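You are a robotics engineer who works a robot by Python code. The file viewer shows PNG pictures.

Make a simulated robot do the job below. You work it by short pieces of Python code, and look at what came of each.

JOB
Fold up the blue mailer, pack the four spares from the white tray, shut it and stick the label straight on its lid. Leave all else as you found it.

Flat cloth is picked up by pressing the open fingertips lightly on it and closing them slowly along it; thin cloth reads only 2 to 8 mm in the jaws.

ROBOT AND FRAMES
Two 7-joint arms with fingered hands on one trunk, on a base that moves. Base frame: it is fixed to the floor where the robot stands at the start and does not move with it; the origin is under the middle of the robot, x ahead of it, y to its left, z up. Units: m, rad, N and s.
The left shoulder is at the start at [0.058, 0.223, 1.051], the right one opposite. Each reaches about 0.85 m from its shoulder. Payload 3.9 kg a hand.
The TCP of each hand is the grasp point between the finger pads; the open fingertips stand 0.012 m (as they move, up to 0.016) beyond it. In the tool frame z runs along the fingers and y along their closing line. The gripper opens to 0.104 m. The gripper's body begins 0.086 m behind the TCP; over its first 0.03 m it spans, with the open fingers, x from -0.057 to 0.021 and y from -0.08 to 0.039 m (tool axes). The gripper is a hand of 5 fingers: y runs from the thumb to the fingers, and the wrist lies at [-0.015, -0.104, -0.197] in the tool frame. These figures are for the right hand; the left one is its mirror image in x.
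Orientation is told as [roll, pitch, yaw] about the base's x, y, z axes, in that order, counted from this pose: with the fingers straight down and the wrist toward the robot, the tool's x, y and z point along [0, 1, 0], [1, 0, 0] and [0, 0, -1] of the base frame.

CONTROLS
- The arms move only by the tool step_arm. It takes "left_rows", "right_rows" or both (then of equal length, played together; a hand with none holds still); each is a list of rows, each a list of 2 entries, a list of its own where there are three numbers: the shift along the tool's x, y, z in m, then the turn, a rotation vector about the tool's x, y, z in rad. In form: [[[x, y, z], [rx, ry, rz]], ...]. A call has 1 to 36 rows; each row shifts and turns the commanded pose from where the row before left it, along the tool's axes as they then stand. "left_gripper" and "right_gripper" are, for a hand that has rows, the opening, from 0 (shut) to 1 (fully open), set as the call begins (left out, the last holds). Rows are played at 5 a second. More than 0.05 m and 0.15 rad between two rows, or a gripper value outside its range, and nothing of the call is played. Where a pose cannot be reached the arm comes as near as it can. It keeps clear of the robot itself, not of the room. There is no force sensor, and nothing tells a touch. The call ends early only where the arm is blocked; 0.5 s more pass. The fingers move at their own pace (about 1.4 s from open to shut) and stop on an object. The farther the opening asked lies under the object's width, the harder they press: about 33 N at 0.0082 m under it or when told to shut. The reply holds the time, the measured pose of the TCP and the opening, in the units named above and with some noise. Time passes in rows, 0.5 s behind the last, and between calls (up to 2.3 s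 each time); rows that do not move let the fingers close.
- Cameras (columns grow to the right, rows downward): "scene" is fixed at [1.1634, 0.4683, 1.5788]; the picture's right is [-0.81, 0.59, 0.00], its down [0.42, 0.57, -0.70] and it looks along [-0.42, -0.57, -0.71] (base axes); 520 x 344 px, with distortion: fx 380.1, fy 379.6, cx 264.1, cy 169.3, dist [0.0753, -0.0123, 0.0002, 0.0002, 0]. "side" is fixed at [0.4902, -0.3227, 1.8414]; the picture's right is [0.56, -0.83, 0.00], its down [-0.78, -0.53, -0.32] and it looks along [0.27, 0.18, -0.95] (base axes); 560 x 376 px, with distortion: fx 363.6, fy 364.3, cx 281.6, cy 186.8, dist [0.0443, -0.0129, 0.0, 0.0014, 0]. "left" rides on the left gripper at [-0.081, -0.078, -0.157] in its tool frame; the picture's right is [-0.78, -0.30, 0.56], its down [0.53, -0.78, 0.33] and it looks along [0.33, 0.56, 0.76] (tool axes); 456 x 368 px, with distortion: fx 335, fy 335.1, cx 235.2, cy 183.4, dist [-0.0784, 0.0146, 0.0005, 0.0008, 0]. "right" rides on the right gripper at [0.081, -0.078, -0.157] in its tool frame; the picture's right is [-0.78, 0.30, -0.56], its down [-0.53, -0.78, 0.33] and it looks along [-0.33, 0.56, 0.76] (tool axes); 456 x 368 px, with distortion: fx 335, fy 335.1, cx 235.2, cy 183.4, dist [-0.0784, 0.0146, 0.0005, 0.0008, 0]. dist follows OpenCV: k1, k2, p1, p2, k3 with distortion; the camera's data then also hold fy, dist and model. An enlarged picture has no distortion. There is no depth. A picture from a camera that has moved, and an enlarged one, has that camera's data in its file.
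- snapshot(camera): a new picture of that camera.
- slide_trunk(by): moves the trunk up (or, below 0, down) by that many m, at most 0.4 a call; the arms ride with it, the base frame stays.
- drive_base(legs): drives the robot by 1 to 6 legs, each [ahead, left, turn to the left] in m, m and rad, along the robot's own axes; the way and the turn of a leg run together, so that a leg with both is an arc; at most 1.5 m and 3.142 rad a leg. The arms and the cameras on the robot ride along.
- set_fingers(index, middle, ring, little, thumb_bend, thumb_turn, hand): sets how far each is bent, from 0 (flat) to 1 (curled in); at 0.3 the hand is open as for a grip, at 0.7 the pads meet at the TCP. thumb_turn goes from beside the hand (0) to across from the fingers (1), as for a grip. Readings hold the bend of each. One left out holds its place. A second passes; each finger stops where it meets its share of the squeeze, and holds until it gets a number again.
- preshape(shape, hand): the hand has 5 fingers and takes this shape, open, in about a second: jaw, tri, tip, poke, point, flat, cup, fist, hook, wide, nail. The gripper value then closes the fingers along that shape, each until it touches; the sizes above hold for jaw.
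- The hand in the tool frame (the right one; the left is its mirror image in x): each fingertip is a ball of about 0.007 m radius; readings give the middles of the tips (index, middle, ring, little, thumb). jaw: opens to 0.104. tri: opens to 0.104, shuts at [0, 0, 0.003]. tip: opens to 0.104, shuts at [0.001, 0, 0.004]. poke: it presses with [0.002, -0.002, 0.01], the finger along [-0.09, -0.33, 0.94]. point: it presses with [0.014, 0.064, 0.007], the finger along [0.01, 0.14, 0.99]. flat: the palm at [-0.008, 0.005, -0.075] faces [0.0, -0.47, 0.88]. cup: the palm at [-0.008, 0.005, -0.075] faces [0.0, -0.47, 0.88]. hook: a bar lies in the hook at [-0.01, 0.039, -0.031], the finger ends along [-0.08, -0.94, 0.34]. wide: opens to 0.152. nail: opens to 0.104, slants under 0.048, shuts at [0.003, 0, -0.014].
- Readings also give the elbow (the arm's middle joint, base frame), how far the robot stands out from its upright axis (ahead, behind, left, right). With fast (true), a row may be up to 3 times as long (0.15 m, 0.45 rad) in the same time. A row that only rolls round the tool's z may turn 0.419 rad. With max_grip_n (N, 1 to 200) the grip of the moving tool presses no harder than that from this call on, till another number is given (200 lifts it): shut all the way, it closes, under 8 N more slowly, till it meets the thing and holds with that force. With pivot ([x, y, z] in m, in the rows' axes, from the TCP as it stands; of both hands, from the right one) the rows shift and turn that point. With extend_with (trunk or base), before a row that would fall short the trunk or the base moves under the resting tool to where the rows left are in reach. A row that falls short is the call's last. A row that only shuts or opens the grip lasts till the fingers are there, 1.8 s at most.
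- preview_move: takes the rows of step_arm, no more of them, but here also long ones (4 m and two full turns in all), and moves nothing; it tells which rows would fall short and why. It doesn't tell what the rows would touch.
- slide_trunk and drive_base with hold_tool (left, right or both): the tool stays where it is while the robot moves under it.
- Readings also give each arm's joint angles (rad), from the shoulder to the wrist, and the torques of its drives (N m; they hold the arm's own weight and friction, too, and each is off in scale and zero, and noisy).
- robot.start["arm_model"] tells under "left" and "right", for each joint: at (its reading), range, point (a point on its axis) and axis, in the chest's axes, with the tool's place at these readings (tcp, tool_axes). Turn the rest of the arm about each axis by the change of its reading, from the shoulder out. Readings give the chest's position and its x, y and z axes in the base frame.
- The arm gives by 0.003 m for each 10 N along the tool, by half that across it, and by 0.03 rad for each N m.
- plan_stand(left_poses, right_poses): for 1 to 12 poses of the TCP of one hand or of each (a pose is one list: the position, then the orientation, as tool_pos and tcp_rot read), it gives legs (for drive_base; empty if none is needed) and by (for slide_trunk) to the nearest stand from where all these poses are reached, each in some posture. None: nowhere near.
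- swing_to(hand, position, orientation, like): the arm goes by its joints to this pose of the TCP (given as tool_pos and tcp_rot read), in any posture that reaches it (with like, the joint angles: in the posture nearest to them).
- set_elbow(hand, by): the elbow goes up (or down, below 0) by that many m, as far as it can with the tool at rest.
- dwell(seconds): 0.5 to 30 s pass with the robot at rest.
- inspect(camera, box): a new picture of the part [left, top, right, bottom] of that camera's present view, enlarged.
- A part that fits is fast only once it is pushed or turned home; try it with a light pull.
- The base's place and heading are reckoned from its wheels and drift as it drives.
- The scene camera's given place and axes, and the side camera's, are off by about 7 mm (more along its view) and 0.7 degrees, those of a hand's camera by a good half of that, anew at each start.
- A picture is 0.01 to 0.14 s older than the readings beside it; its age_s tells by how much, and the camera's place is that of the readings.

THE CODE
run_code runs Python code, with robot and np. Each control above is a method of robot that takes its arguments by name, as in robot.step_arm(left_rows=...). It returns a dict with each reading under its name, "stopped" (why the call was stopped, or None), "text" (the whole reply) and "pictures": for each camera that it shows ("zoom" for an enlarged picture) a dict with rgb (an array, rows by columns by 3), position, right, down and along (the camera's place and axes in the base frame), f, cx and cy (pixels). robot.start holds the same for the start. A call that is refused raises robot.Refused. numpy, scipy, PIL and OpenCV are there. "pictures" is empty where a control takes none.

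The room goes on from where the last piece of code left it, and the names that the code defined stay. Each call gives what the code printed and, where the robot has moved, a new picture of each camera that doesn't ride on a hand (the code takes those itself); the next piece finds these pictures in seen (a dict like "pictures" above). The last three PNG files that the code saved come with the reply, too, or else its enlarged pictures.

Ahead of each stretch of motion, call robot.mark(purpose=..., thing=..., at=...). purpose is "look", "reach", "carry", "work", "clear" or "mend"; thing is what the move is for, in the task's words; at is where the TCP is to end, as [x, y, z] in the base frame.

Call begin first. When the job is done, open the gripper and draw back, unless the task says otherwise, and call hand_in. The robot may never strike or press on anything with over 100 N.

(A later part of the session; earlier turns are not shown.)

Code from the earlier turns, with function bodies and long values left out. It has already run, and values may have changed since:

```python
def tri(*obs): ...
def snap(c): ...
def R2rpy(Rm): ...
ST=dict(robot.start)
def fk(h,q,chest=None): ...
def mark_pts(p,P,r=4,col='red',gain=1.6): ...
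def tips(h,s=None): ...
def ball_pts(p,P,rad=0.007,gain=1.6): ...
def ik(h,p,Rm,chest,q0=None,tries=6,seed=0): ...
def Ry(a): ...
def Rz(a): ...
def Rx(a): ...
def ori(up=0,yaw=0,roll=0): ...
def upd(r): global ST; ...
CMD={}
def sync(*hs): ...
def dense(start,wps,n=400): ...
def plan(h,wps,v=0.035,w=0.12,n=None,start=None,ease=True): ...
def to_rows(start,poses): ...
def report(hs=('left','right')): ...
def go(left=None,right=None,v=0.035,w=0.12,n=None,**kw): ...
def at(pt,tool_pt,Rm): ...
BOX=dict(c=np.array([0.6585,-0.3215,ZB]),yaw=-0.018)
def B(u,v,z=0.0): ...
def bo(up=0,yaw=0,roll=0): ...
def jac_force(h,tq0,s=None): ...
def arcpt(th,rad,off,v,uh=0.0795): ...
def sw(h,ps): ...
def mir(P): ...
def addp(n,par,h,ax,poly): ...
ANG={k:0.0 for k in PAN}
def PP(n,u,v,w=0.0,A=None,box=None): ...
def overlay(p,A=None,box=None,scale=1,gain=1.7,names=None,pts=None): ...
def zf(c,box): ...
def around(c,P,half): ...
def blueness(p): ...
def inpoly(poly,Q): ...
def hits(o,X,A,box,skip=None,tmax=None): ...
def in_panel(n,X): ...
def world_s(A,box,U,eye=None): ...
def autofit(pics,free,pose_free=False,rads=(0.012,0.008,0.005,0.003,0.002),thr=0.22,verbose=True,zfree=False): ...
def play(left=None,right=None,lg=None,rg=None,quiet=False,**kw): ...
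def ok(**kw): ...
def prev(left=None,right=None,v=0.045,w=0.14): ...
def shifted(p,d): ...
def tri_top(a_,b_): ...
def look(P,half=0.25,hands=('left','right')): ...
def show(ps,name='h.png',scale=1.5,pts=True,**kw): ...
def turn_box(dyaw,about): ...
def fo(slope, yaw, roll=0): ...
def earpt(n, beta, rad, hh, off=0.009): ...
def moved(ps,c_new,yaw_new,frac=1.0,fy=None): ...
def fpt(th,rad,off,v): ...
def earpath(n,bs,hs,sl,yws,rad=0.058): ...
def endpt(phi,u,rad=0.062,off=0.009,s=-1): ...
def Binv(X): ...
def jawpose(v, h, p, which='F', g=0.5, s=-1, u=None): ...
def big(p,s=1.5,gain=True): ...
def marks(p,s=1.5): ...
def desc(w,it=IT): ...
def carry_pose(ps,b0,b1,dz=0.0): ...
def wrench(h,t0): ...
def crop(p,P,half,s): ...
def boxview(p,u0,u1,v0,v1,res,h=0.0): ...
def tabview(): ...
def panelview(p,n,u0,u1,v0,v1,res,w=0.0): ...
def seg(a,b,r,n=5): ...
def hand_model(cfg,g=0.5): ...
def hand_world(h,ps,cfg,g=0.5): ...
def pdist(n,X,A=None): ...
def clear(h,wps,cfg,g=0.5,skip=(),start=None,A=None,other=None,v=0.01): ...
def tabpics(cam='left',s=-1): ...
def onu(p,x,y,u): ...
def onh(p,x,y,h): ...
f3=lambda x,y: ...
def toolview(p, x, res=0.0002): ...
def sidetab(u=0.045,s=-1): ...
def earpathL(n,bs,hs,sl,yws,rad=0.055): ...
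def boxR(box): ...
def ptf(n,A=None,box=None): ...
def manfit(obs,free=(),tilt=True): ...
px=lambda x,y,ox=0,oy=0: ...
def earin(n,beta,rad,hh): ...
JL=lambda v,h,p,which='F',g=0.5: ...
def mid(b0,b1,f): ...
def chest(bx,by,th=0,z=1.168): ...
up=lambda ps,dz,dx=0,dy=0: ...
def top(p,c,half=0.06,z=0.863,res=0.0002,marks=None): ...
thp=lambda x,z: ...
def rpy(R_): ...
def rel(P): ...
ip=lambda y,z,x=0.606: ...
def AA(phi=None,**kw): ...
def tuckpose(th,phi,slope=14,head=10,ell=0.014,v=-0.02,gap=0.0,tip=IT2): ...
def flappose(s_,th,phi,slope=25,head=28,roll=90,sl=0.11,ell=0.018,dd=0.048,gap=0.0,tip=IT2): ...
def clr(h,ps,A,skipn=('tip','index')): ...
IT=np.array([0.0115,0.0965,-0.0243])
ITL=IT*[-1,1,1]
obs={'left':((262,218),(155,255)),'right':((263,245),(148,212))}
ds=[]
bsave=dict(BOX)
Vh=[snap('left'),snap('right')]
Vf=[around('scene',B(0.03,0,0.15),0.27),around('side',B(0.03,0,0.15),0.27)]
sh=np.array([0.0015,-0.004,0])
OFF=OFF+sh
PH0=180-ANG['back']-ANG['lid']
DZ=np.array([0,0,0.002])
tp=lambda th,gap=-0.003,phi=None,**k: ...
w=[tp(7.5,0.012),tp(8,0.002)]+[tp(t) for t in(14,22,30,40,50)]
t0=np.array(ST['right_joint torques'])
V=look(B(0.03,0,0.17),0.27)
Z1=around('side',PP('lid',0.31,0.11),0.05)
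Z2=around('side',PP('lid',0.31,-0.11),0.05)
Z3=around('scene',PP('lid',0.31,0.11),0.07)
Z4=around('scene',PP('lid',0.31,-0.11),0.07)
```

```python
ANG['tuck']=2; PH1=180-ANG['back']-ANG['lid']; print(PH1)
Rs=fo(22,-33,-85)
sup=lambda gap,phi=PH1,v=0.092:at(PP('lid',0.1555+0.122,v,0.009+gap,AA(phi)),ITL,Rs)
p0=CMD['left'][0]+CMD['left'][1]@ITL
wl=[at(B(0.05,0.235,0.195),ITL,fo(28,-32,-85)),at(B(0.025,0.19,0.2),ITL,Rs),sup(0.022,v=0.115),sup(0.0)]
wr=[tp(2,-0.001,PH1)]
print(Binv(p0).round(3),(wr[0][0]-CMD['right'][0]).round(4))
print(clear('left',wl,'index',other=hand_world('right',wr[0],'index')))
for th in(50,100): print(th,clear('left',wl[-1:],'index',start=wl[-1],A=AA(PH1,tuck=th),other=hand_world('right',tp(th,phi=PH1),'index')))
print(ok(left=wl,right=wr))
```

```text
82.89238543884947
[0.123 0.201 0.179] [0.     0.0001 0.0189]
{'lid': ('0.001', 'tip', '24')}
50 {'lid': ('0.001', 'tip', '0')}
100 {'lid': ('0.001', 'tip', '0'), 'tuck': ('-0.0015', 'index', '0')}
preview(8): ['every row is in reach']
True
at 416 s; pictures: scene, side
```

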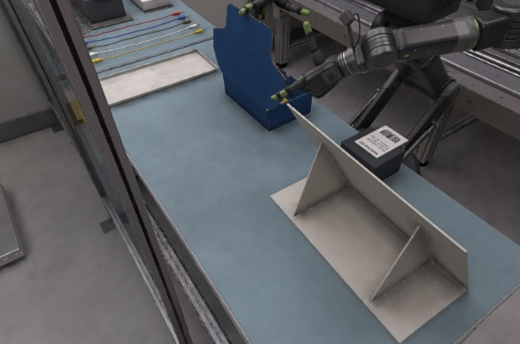

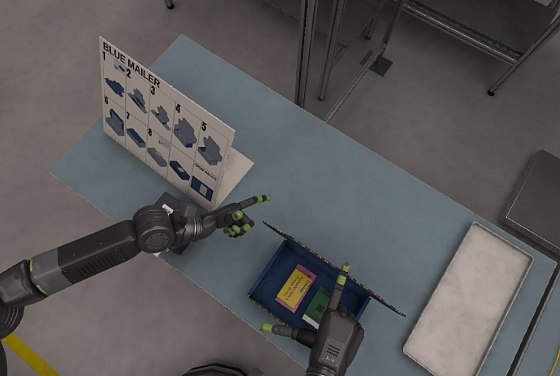

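```python
Rs=fo(15,-35,-85)
sup=lambda gap,phi=PH1,v=0.094:at(PP('lid',0.1555+0.114,v,0.008+gap,AA(phi)),ITL,Rs)
wl=[at(B(0.05,0.235,0.19),ITL,fo(25,-32,-85)),at(B(0.025,0.19,0.19),ITL,Rs),sup(0.022,v=0.115),sup(0.0)]
wr=[tp(2,-0.004,PH1)]
print(clear('left',wl,'index'),clear('left',wl[-1:],'index',start=wl[-1],A=AA(PH1,tuck=102)))
robot.mark(purpose='reach',thing='blue mailer: prop the lid from the front',at=list(wl[-1][0]))
if ok(left=wl,right=wr): r=go(left=wl,right=wr,v=0.022,w=0.1)
print(np.round(ST['right_fingertips'][0],4),np.round(ST['left_fingertips'][0],4),wrench('right',t0).round(1))
V=look(B(0.03,0,0.17),0.27); autofit(V,['back','lid','tuck'],False); show(V)
```

```text
{'lid': ('-0.0', 'tip', '24'), 'dL': ('0.0111', 'tip', '24')} {'lid': ('-0.0', 'tip', '0'), 'tuck': ('0.0091', 'index', '0'), 'dL': ('0.0111', 'tip', '0')}
preview(8): ['every row is in reach']
left tcp [ 0.5277 -0.3053  1.0324] err mm [ 0.4 -0.1 -2.3] rot err [ 0.004  0.004 -0.004] w 0.1683 q [ 1.75  0.81 -2.02  1.71  2.26  0.1   0.92] elbow [0.21 0.09 1.19]
right tcp [ 0.5569 -0.4092  1.0781] err mm [0.3 2.1 4.2] rot err [ 0.004 -0.015  0.004] w 0.1706 q [ 1.85  0.52 -1.74  1.77  0.64 -1.04  1.42] elbow [ 0.25 -0.73  1.23]
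[ 0.0109  0.1016 -0.0309] [-0.0123  0.0961 -0.0253] [ 2.1  1.9 -7.5]
fit {'back': (85.5, 42), 'lid': (10.8, 4), 'tuck': (1.6, 40)} box [ 0.5598 -0.3678  0.8495] -0.003 n [176, 35, 53, 21] med mm 0.54
at 420 s; pictures: scene, side, h.png
```

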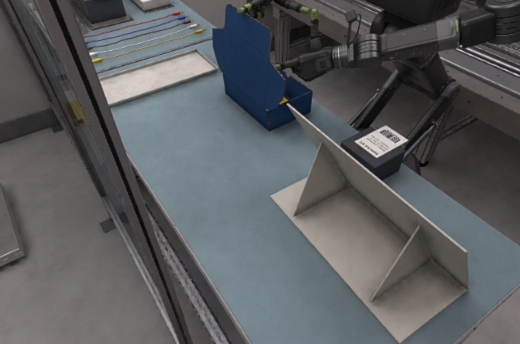

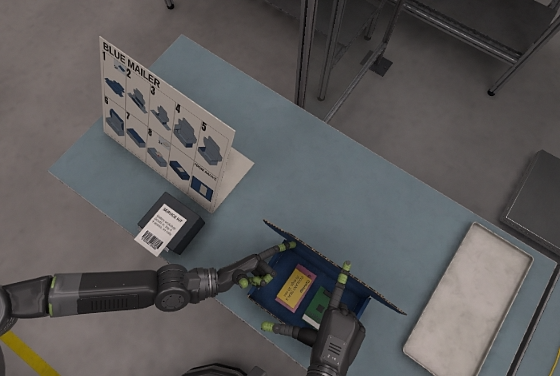

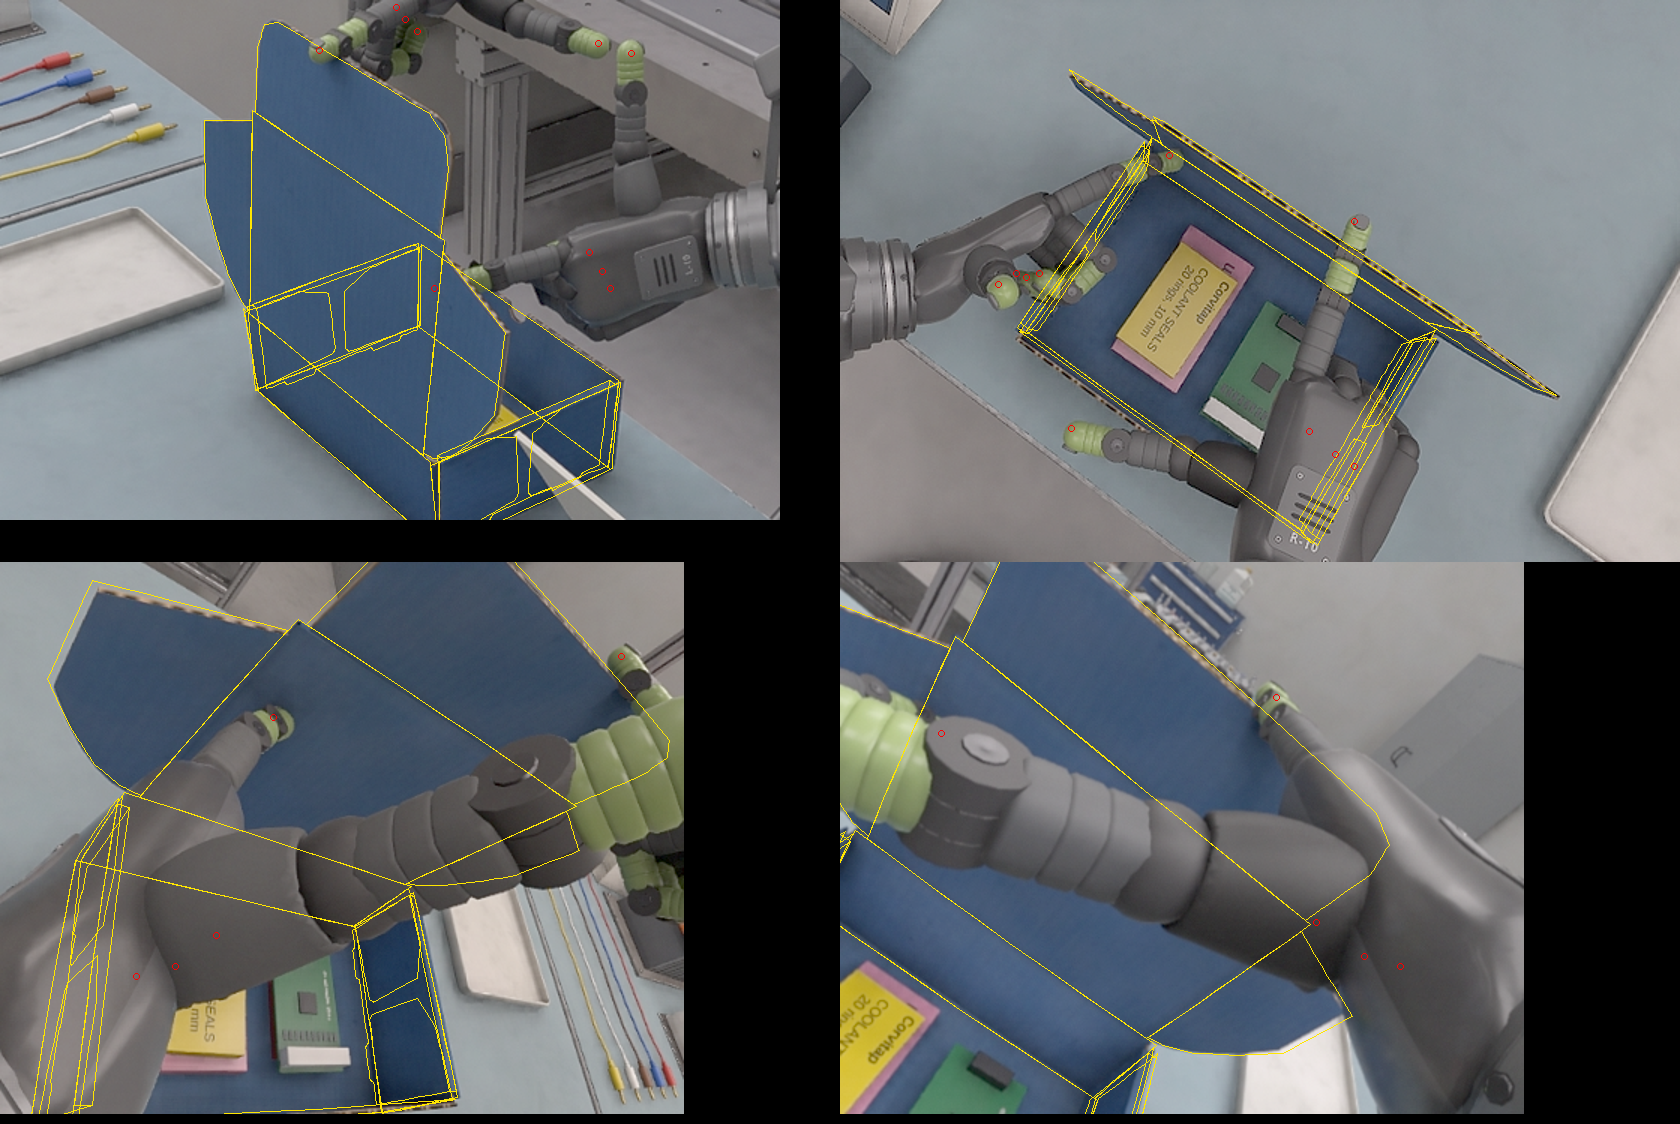

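```python
w=[tp(t,-0.004,PH1) for t in(10,20,30,40,52)]
robot.mark(purpose='work',thing='blue mailer: fold the tuck flap in',at=list(tp(97,phi=PH1)[0]))
tl0=np.array(ST['left_joint torques'])
r=go(right=w,v=0.008)
print(np.round(ST['right_fingertips'][0],4),np.round(ST['left_fingertips'][0],4),wrench('right',t0).round(1),wrench('left',tl0).round(1))
ANG['tuck']=40
V=look(B(0.03,0,0.17),0.27); autofit(V,['back','lid','tuck'],False,rads=(0.02,0.012,0.008,0.005,0.003)); show(V)
```

```text
right tcp [ 0.5078 -0.4077  1.0494] err mm [-1.2  3.5  7. ] rot err [-0.003 -0.021  0.016] w 0.1697 q [ 1.8   0.57 -1.76  1.97  0.52 -1.15  1.53] elbow [ 0.25 -0.75  1.22]
[ 0.0103  0.0964 -0.0251] [-0.0112  0.0939 -0.0229] [  3.3  -1.3 -11.7] [-0.4 -0.3  0.1]
fit {'back': (85.6, 12), 'lid': (12.9, 9), 'tuck': (58.8, 63)} box [ 0.5598 -0.3678  0.8495] -0.003 n [62, 36, 37, 41] med mm 0.98
at 423 s; pictures: scene, side, h.png
```

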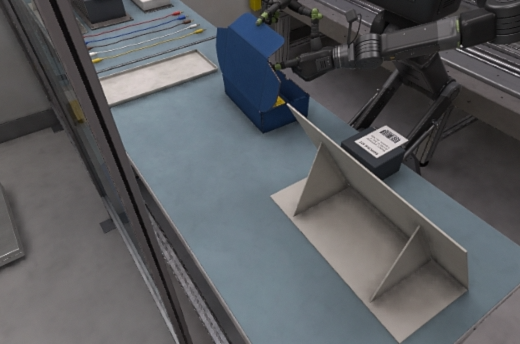

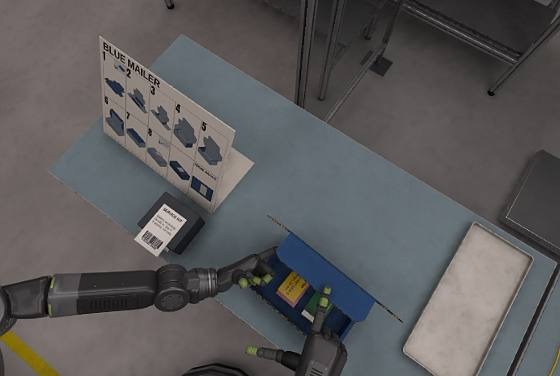

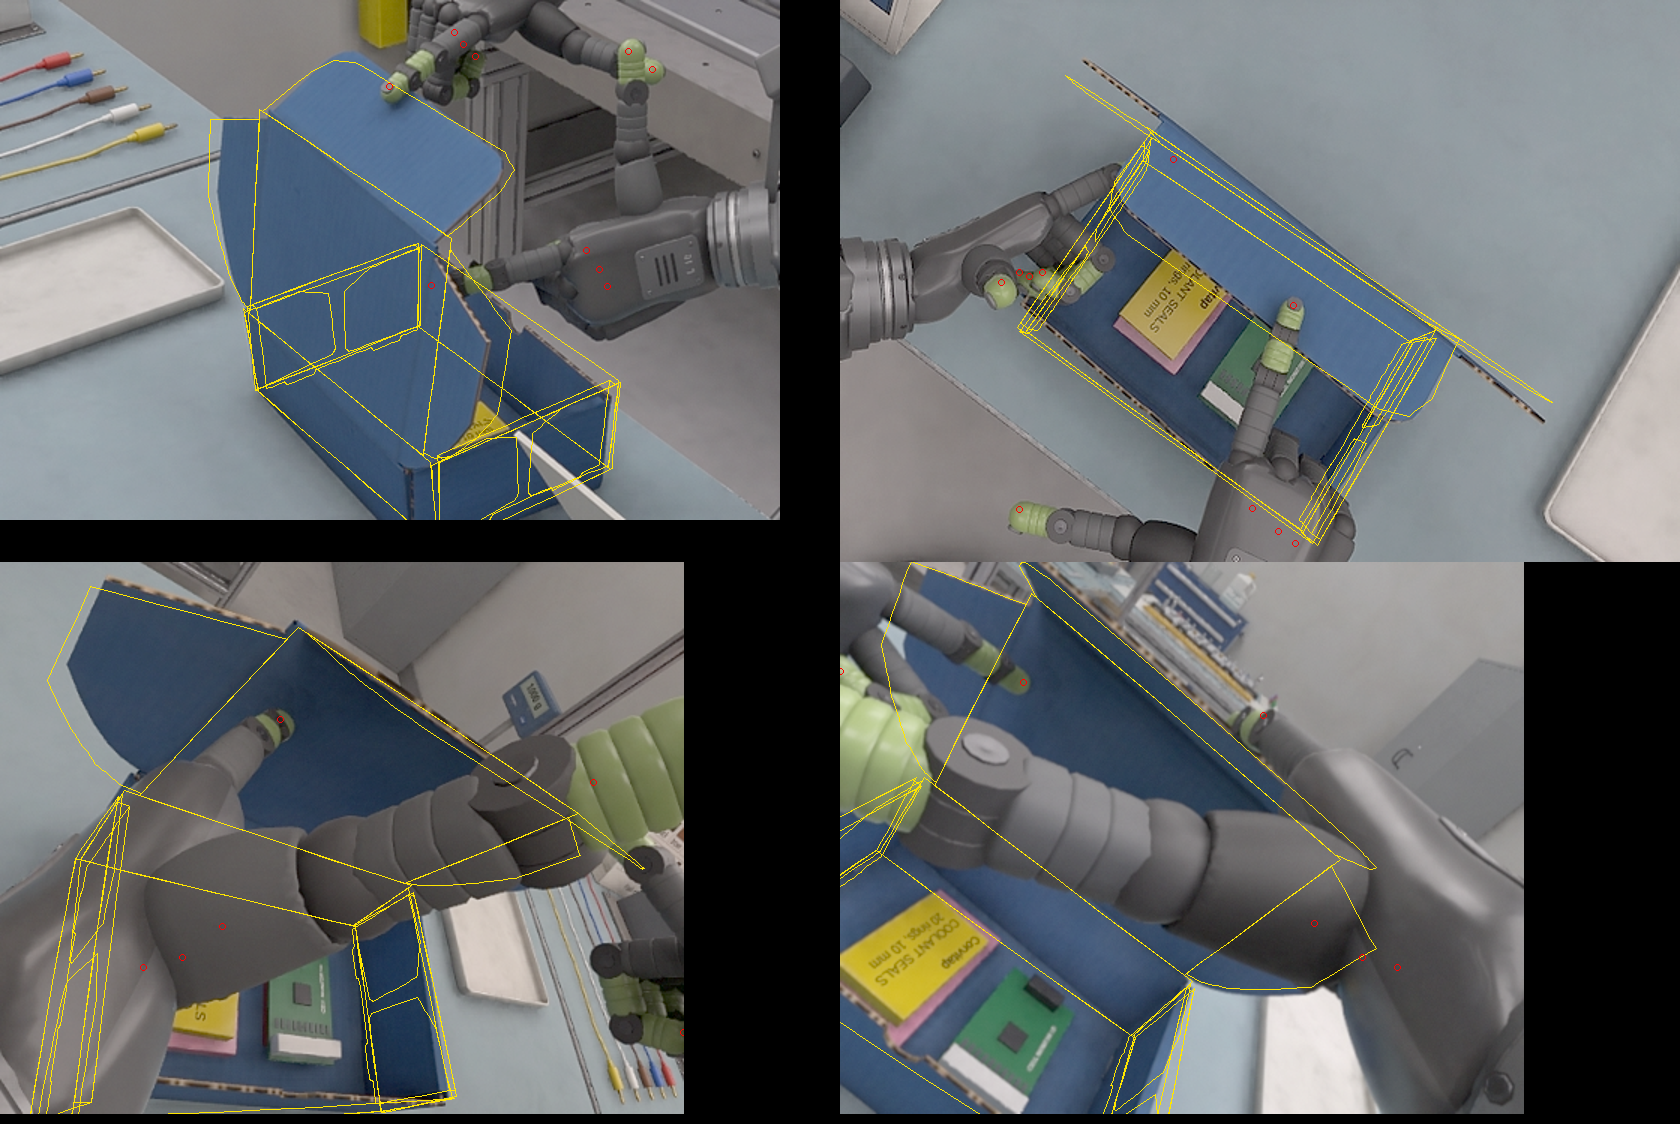

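```python
BOX['c']=BOX['c']+[0.009,-0.004,0]; BOX['yaw']-=0.075; ANG['lid']=15; ANG['tuck']=52
autofit(V,['back','lid','tuck','dL','dR'],True,rads=(0.012,0.008,0.005,0.003,0.002)); show(V)
print(180-ANG['back']-ANG['lid'],Binv(tips('right')[0]).round(4),Binv(PP('tuck',0.378,-0.02,-0.001)).round(4),pdist('lid',tips('left')[:1]))
```

```text
fit {'back': (86.2, 62), 'lid': (14.4, 3), 'tuck': (56.8, 93), 'dL': (1.7, 38), 'dR': (-0.1, 30)} box [ 0.57   -0.3651  0.8495] -0.0877 n [149, 112, 81, 36] med mm 0.3
79.37327684156558 [ 0.0093 -0.0176  0.2674] [-0.0069 -0.02    0.2553] [0.01879203]
at 423 s; pictures: h.png
```

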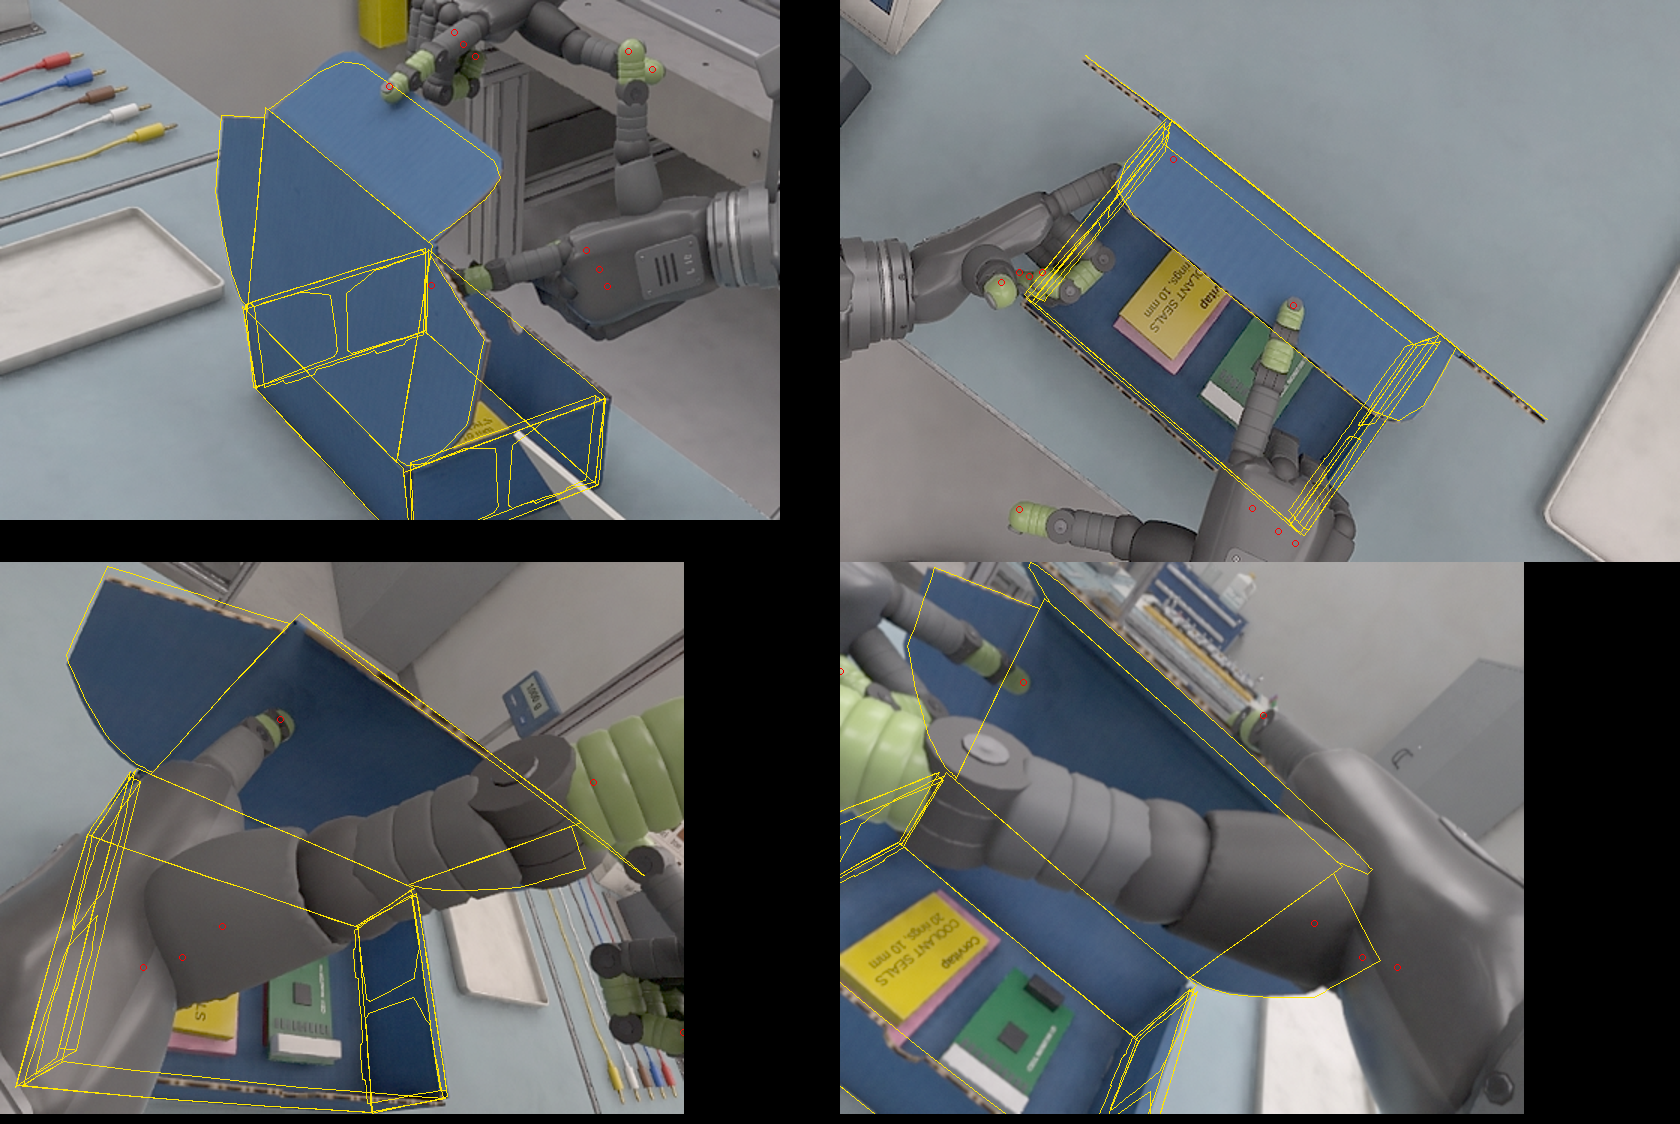

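```python
Rt=CMD['right'][1]
def tface(th,phi,R_,ell=0.052,v=-0.018,gap=0.0,tip=IT): return at(PP('tuck',0.31+ell,v,-0.002-0.0075-gap,AA(phi,tuck=th))+DZ,tip,R_)
w=[tface(th,81,Rt,gap=-0.008) for th in(70,82,94)]
print([Binv(x[0]+x[1]@IT).round(4) for x in [CMD['right']]+w])
print(clear('right',w,'index',skip=('tuck',),other=hand_world('left',CMD['left'],'index')))
if ok(right=w): r=go(right=w,v=0.008)
print(np.round(ST['right_fingertips'][0],4),np.round(ST['left_fingertips'][0],4),wrench('right',t0).round(1),wrench('left',tl0).round(1))
ANG['tuck']=90
V=look(B(0.03,0,0.17),0.27); autofit(V,['back','lid','tuck'],True,rads=(0.02,0.012,0.008,0.005,0.003)); show(V)
```

```text
[array([ 0.0128, -0.0209,  0.2583]), array([ 0.0091, -0.018 ,  0.2423]), array([ 0.0078, -0.018 ,  0.2315]), array([ 0.0089, -0.018 ,  0.2207])]
{}
preview(1): ['every row is in reach']
right tcp [ 0.5053 -0.4073  1.0087] err mm [-0.1  0.7  4. ] rot err [-0.002 -0.014  0.006] w 0.1741 q [ 1.72  0.56 -1.8   1.97  0.42 -1.16  1.6 ] elbow [ 0.25 -0.74  1.19]
[ 0.005   0.1011 -0.0315] [-0.0129  0.097  -0.0245] [-4.8 -1.2 -6.2] [ 2.5 -2.9 -0.4]
fit {'back': (86.5, 63), 'lid': (17.5, 29), 'tuck': (81.6, 77)} box [ 0.5704 -0.364   0.8495] -0.0876 n [154, 71, 108, 31] med mm 0.58
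at 425 s; pictures: scene, side, h.png
```

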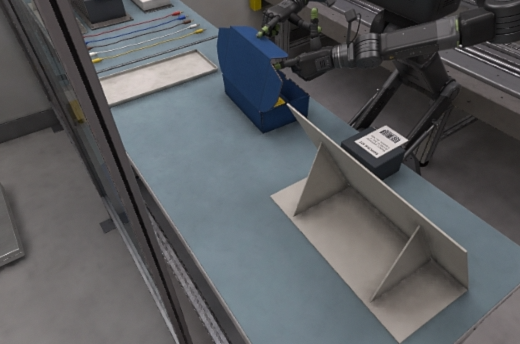

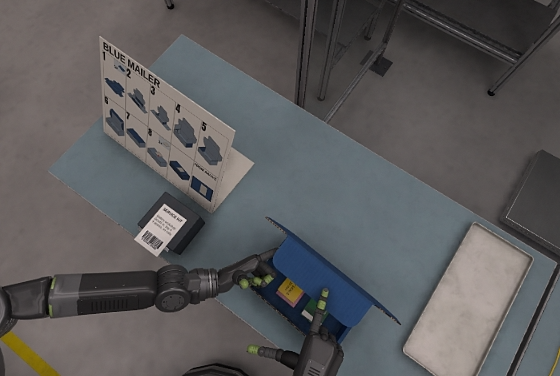

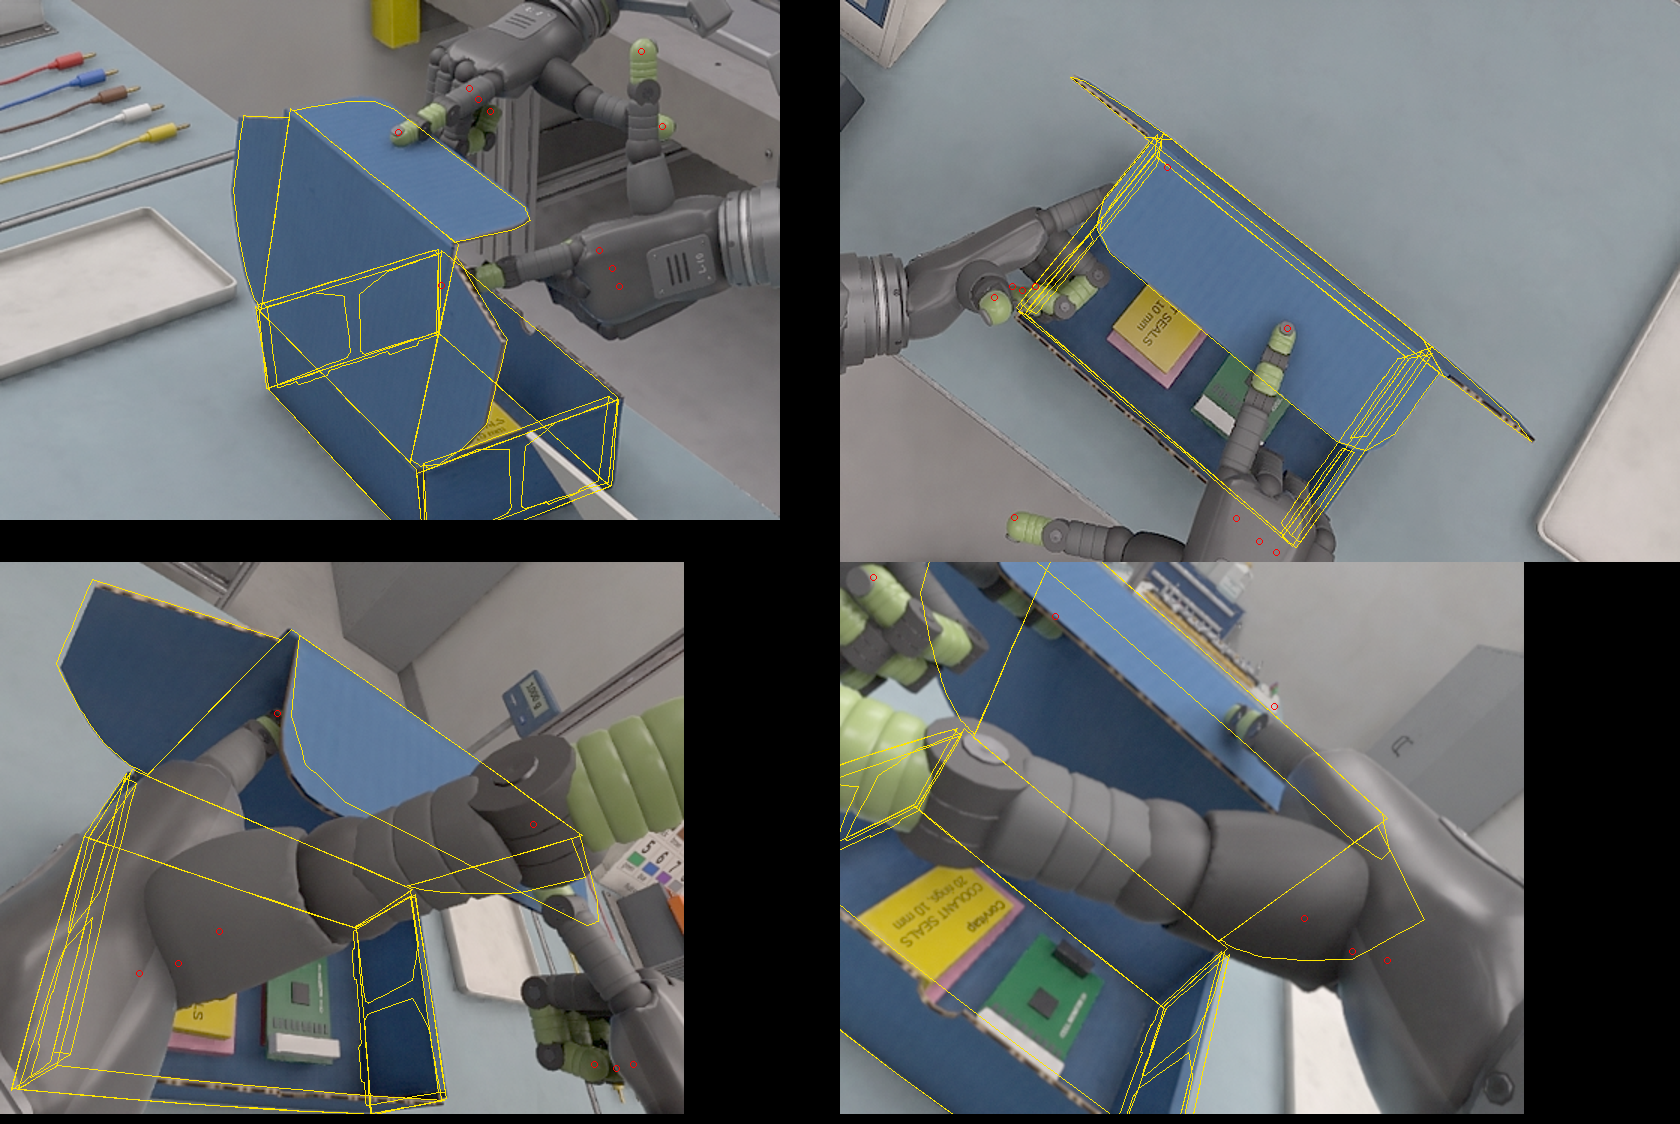

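```python
r=upd(robot.snapshot(camera='right')); print(np.round(ST['right_fingertips'][0],4),ST['right_bend'],np.round(ST['left_fingertips'][0],4),wrench('right',t0).round(1)); report()
V=look(B(0.03,0,0.17),0.27); autofit(V,['back','lid','tuck'],True,rads=(0.012,0.008,0.005,0.003)); show(V); print(180-ANG['back']-ANG['lid'])
```

```text
[ 0.005   0.1011 -0.0315] [0.0, 1.0, 1.0, 1.0, 0.0, 0.03] [-0.0129  0.097  -0.0245] [-4.8 -1.2 -6.2]
left tcp [ 0.529  -0.3066  1.0342] err mm [ 1.7 -1.4 -0.5] rot err [ 0.001  0.005 -0.003] w 0.1688 q [ 1.74  0.81 -2.01  1.71  2.26  0.1   0.92] elbow [0.22 0.08 1.19]
right tcp [ 0.5053 -0.4073  1.0087] err mm [-0.1  0.7  4. ] rot err [-0.002 -0.014  0.006] w 0.1741 q [ 1.72  0.56 -1.8   1.97  0.42 -1.16  1.6 ] elbow [ 0.25 -0.74  1.19]
fit {'back': (86.5, 64), 'lid': (19.4, 29), 'tuck': (90.8, 95)} box [ 0.5704 -0.363   0.8495] -0.0882 n [147, 64, 106, 50] med mm 0.4
74.0594552927948
at 425 s; pictures: h.png
```

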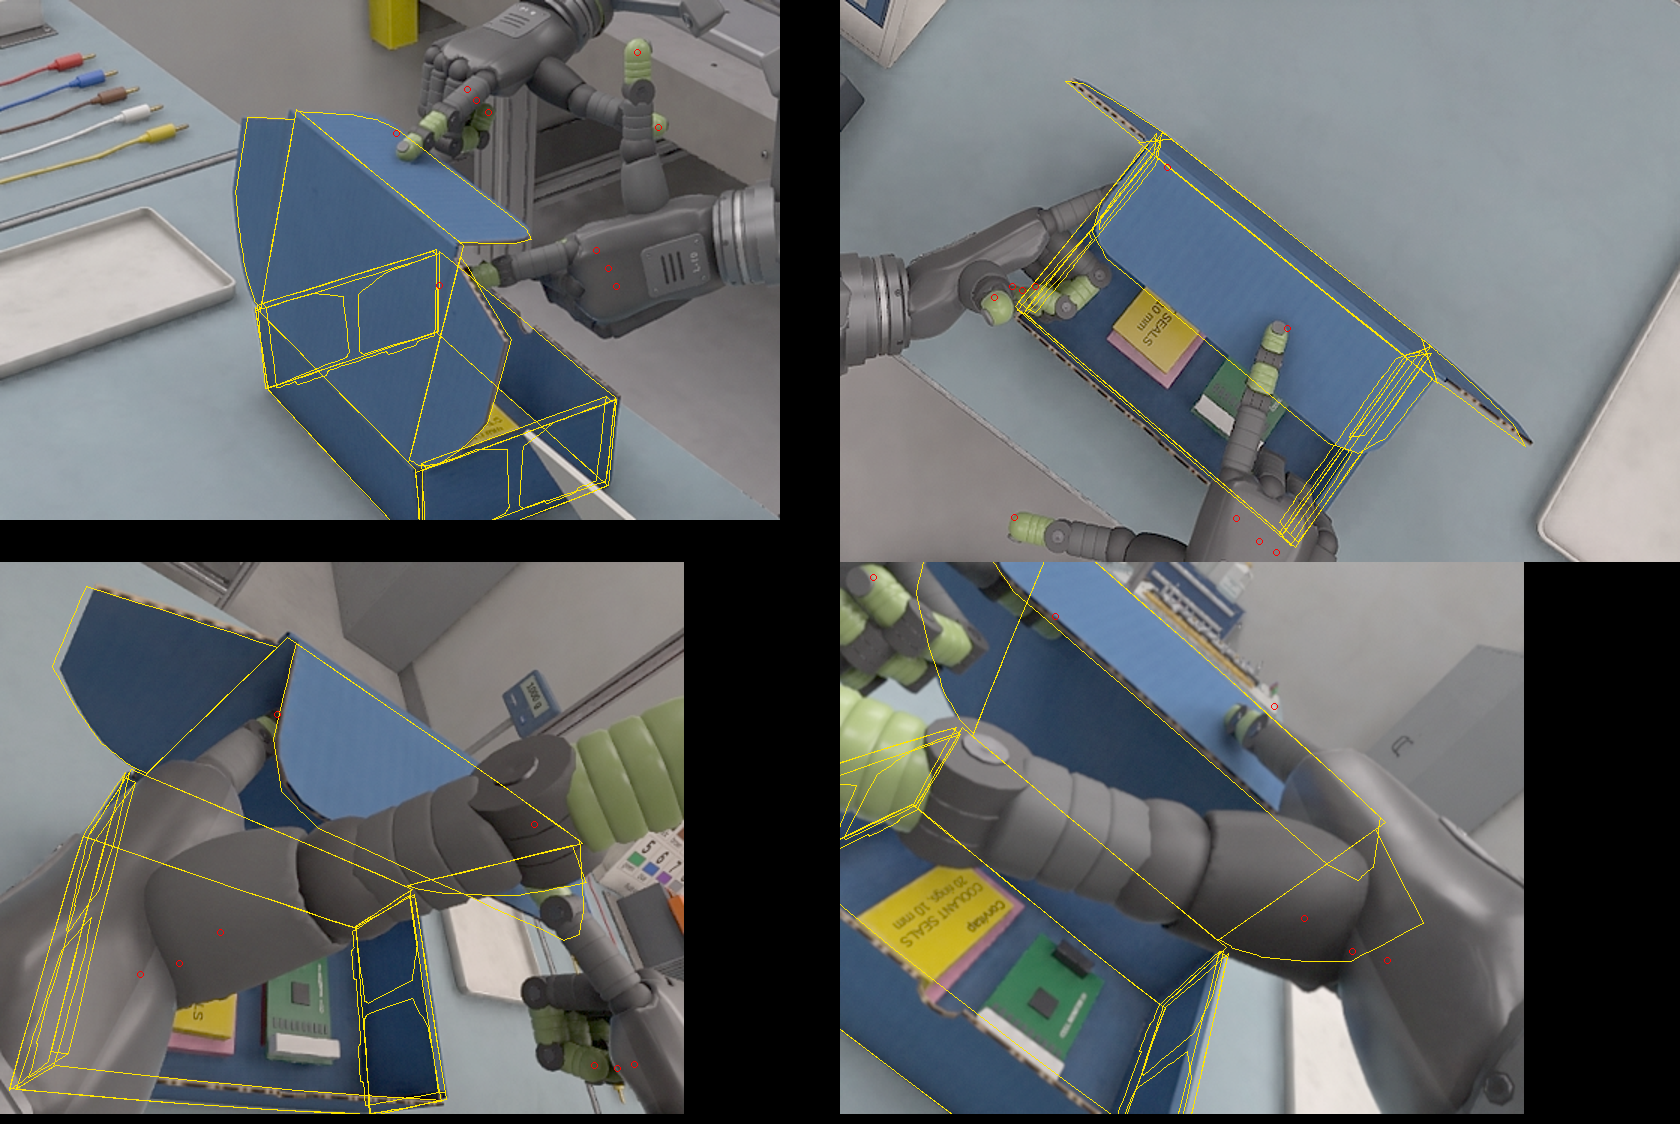

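```python
FK=dict(slope=30,head=28,roll=85,sl=0.10,ell=0.018,dd=0.046)
ANG['dL']=1; ANG['dR']=0
A1=AA(94,tuck=55)
w1=[tface(78,82,Rt,gap=-0.002),tface(60,90,Rt,gap=0.004),tface(52,94,Rt,gap=0.014)]
hr=flappose(-1,1,94,gap=0.022,tip=IT,**FK); hl=flappose(1,1,94,gap=0.022,tip=IT,**FK)
wr=[at(B(0.01,-0.09,0.30),IT,fo(18,14,25)),at(B(0.04,-0.20,0.24),IT,fo(26,24,65)),hr]
wl=[at(B(0.02,0.135,0.19),ITL,Rs),at(B(0.035,0.205,0.185),ITL,fo(24,-30,-85)),hl]
print(clear('right',wr,'index',start=w1[-1],A=A1),clear('left',wl,'index',A=A1),clear('left',wl[:1],'index'))
print(ok(right=w1+wr,left=wl))
```

```text
{} {} {'lid': ('0.0039', 'tip', '0'), 'tuck': ('0.0102', 'index', '0'), 'dL': ('0.0078', 'tip', '0')}
preview(15): ['every row is in reach']
True
at 425 s; pictures: scene, side
```

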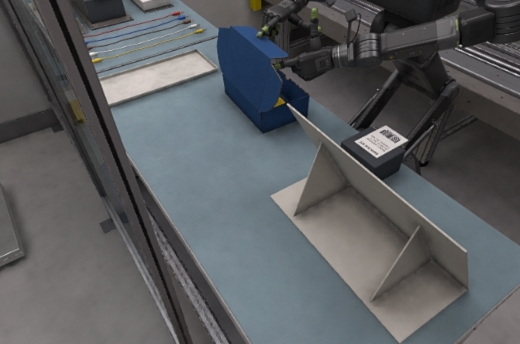

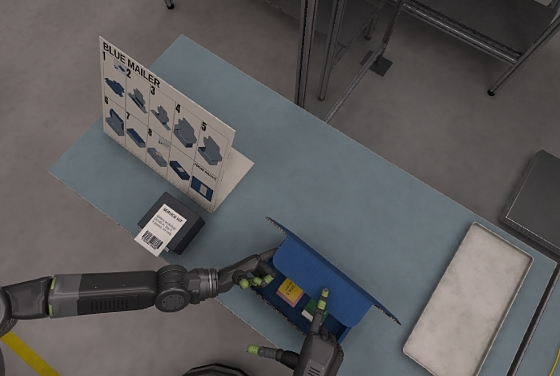

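```python
robot.mark(purpose='clear',thing='blue mailer: tuck flap',at=list(w1[-1][0]))
r=go(right=w1,v=0.016)
Vf=[around('scene',B(0.03,0,0.17),0.27),around('side',B(0.03,0,0.17),0.27),snap('left')]
ANG.update(AA(91,tuck=55)); autofit(Vf,['back','lid','tuck'],True,rads=(0.02,0.012,0.008,0.005,0.003)); PH=180-ANG['back']-ANG['lid']; print(PH)
if 84<PH<100:
    hr=flappose(-1,1,PH,gap=0.020,tip=IT,**FK); hl=flappose(1,1,PH,gap=0.020,tip=IT,**FK); wr[-1]=hr; wl[-1]=hl
    print(clear('right',wr,'index'),clear('left',wl,'index'))
    robot.mark(purpose='reach',thing='blue mailer: both dust flaps',at=list(hr[0]))
    r=go(left=wl,right=wr,v=0.035,w=0.13)
V=look(B(0.03,0,0.17),0.27); autofit(V,['back','lid','tuck','dL','dR'],True); show(V); print(np.round(ST['right_fingertips'][0],4),np.round(ST['left_fingertips'][0],4))
```

```text
right tcp [ 0.5673 -0.4101  1.0689] err mm [-0.9  1.2  0.1] rot err [-0.002 -0.     0.004] w 0.1679 q [ 1.8   0.51 -1.74  1.72  0.62 -1.02  1.4 ] elbow [ 0.25 -0.73  1.23]
fit {'back': (85.2, 32), 'lid': (5.9, 31), 'tuck': (56.4, 105)} box [ 0.5703 -0.3649  0.8495] -0.089 n [177, 109, 103] med mm 0.42
88.87801731260363
{} {}
left tcp [ 0.6078 -0.2174  1.0299] err mm [ 2.  -1.3 -1.2] rot err [0.002 0.002 0.001] w 0.1688 q [ 1.66  0.78 -1.75  1.27  2.25 -0.49  0.89] elbow [0.23 0.08 1.17]
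right tcp [ 0.5766 -0.519   1.0326] err mm [-2.3 -1.3  1.5] rot err [-0.001  0.002 -0.002] w 0.1679 q [ 1.49  0.9  -1.49  1.55  1.5  -0.51  1.6 ] elbow [ 0.18 -0.83  1.14]
fit {'back': (83.3, 32), 'lid': (8.7, 38), 'tuck': (53.7, 102), 'dL': (4.7, 39), 'dR': (2.9, 47)} box [ 0.5702 -0.3646  0.8495] -0.089 n [166, 173, 79, 21] med mm 0.44
[ 0.0127  0.096  -0.025 ] [-0.0129  0.097  -0.0245]
at 432 s; pictures: scene, side, h.png
```

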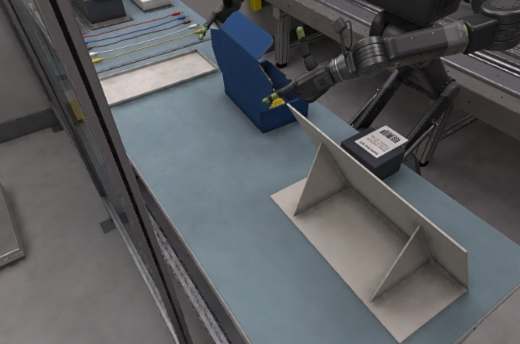

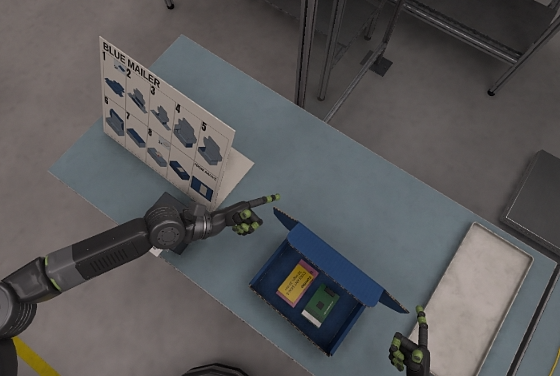

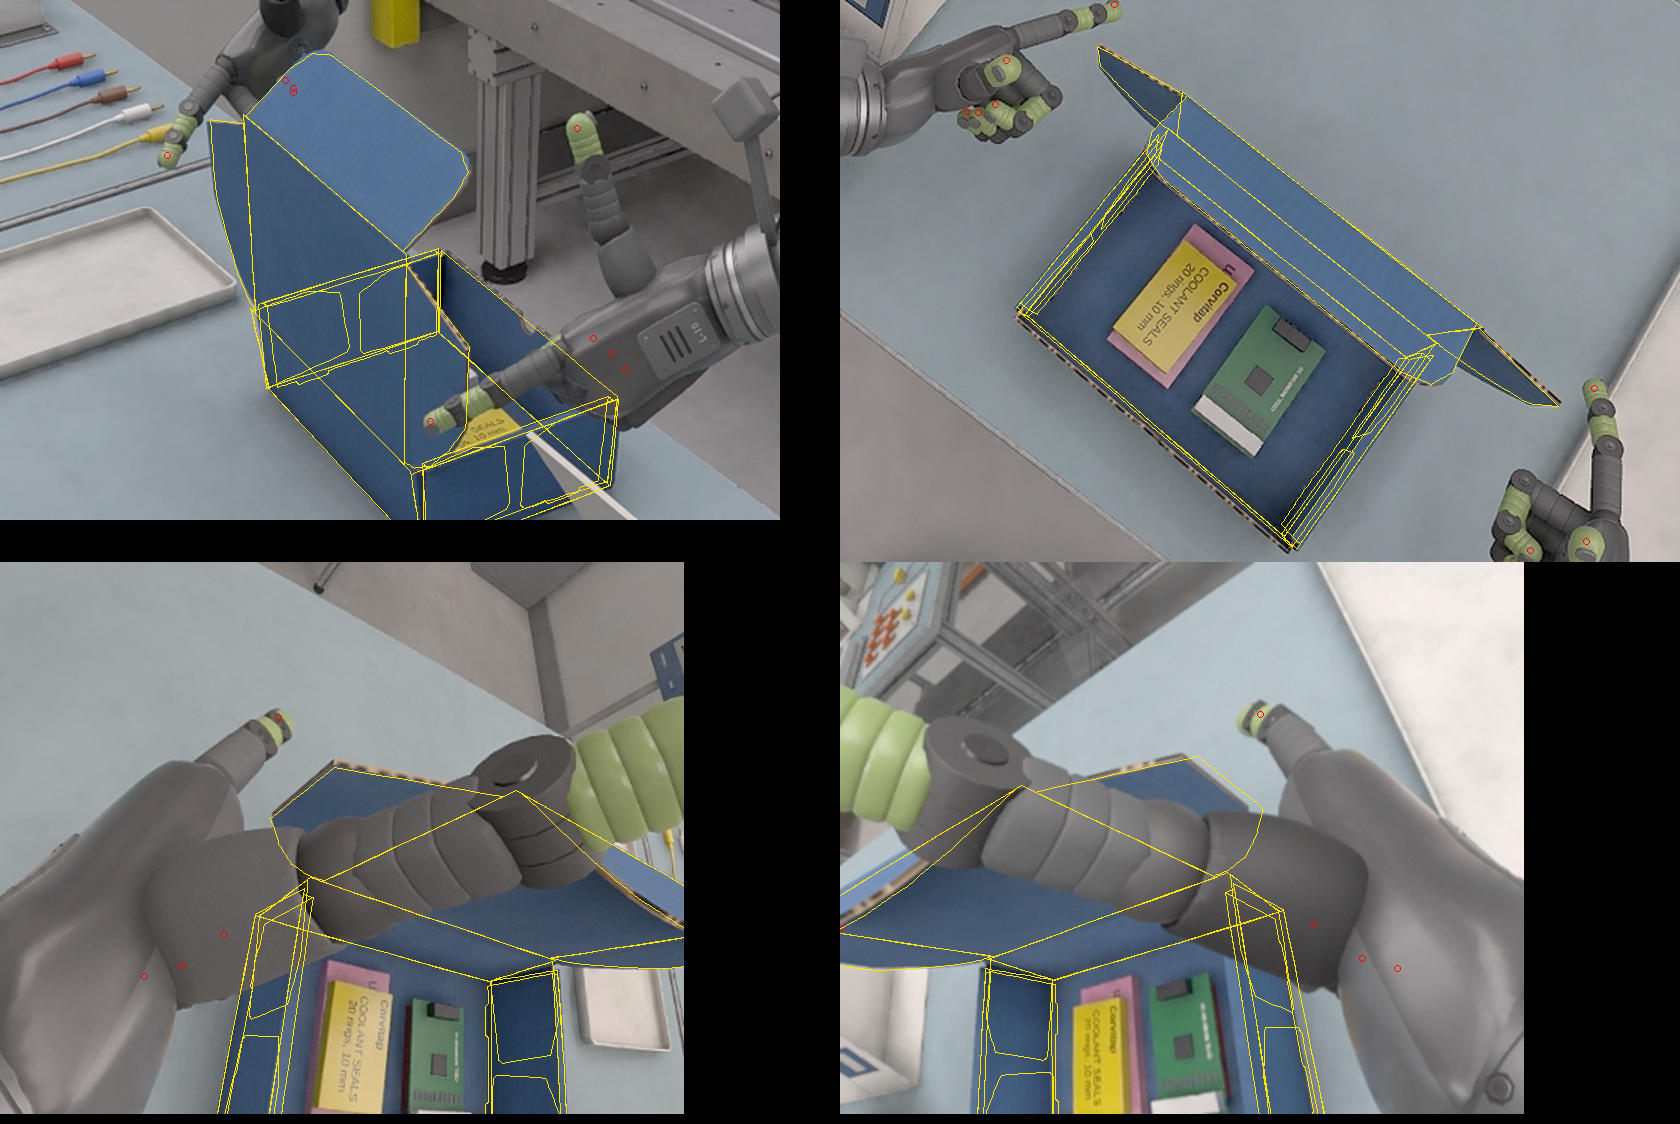

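```python
ANG.update(back=85.0,lid=6.5,tuck=55); PH=88.5
def fp(s_,th,phi,gap=0.0,dz=0.0,**k):
    ps=flappose(s_,th,phi,gap=gap,tip=IT,**{**FK,**k}); return (ps[0]+DZ+[0,0,dz],ps[1])
st=[(2,PH,0.003,0),(2,PH-1,-0.005,0),(6,82,-0.006,-0.003),(13,78.5,-0.006,-0.004),(21,77,-0.006,-0.004)]
W={'left':[fp(1,*a) for a in st],'right':[fp(-1,*a) for a in st]}
robot.mark(purpose='work',thing='blue mailer: fold both dust flaps in',at=list(fp(-1,91,74)[0]))
t0=np.array(ST['right_joint torques']); tl0=np.array(ST['left_joint torques'])
if ok(**W): r=go(**W,v=0.008)
print(np.round(ST['right_fingertips'][0],4),np.round(ST['left_fingertips'][0],4),wrench('right',t0).round(1),wrench('left',tl0).round(1))
ANG.update(AA(76,dL=17,dR=17))
V=look(B(0.03,0,0.17),0.27); autofit(V,['lid','tuck','dL','dR'],True,rads=(0.02,0.012,0.008,0.005,0.003)); show(V); print(180-ANG['back']-ANG['lid'])
```

```text
preview(2): ['every row is in reach']
left tcp [ 0.5492 -0.2369  1.0177] err mm [ 1.2  0.  -1.9] rot err [ 0.004 -0.     0.004] w 0.1687 q [ 1.77  0.88 -1.96  1.59  2.06 -0.29  1.17] elbow [0.2 0.1 1.2]
right tcp [ 0.5266 -0.4874  1.0191] err mm [ 0.8 -1.1 -0.5] rot err [-0.003  0.001 -0.006] w 0.1687 q [ 1.44  0.96 -1.49  1.79  1.13 -0.52  1.98] elbow [ 0.16 -0.84  1.13]
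[ 0.0131  0.0993 -0.0273] [-0.0138  0.102  -0.0317] [-5.7  1.8 -1.6] [ 4.3 -5.6 -3.3]
fit {'lid': (19.6, 36), 'tuck': (51.9, 84), 'dL': (21.2, 38), 'dR': (24.2, 22)} box [ 0.5703 -0.3614  0.8495] -0.0833 n [135, 102, 121, 68] med mm 0.6
75.39874990087374
at 435 s; pictures: scene, side, h.png
```

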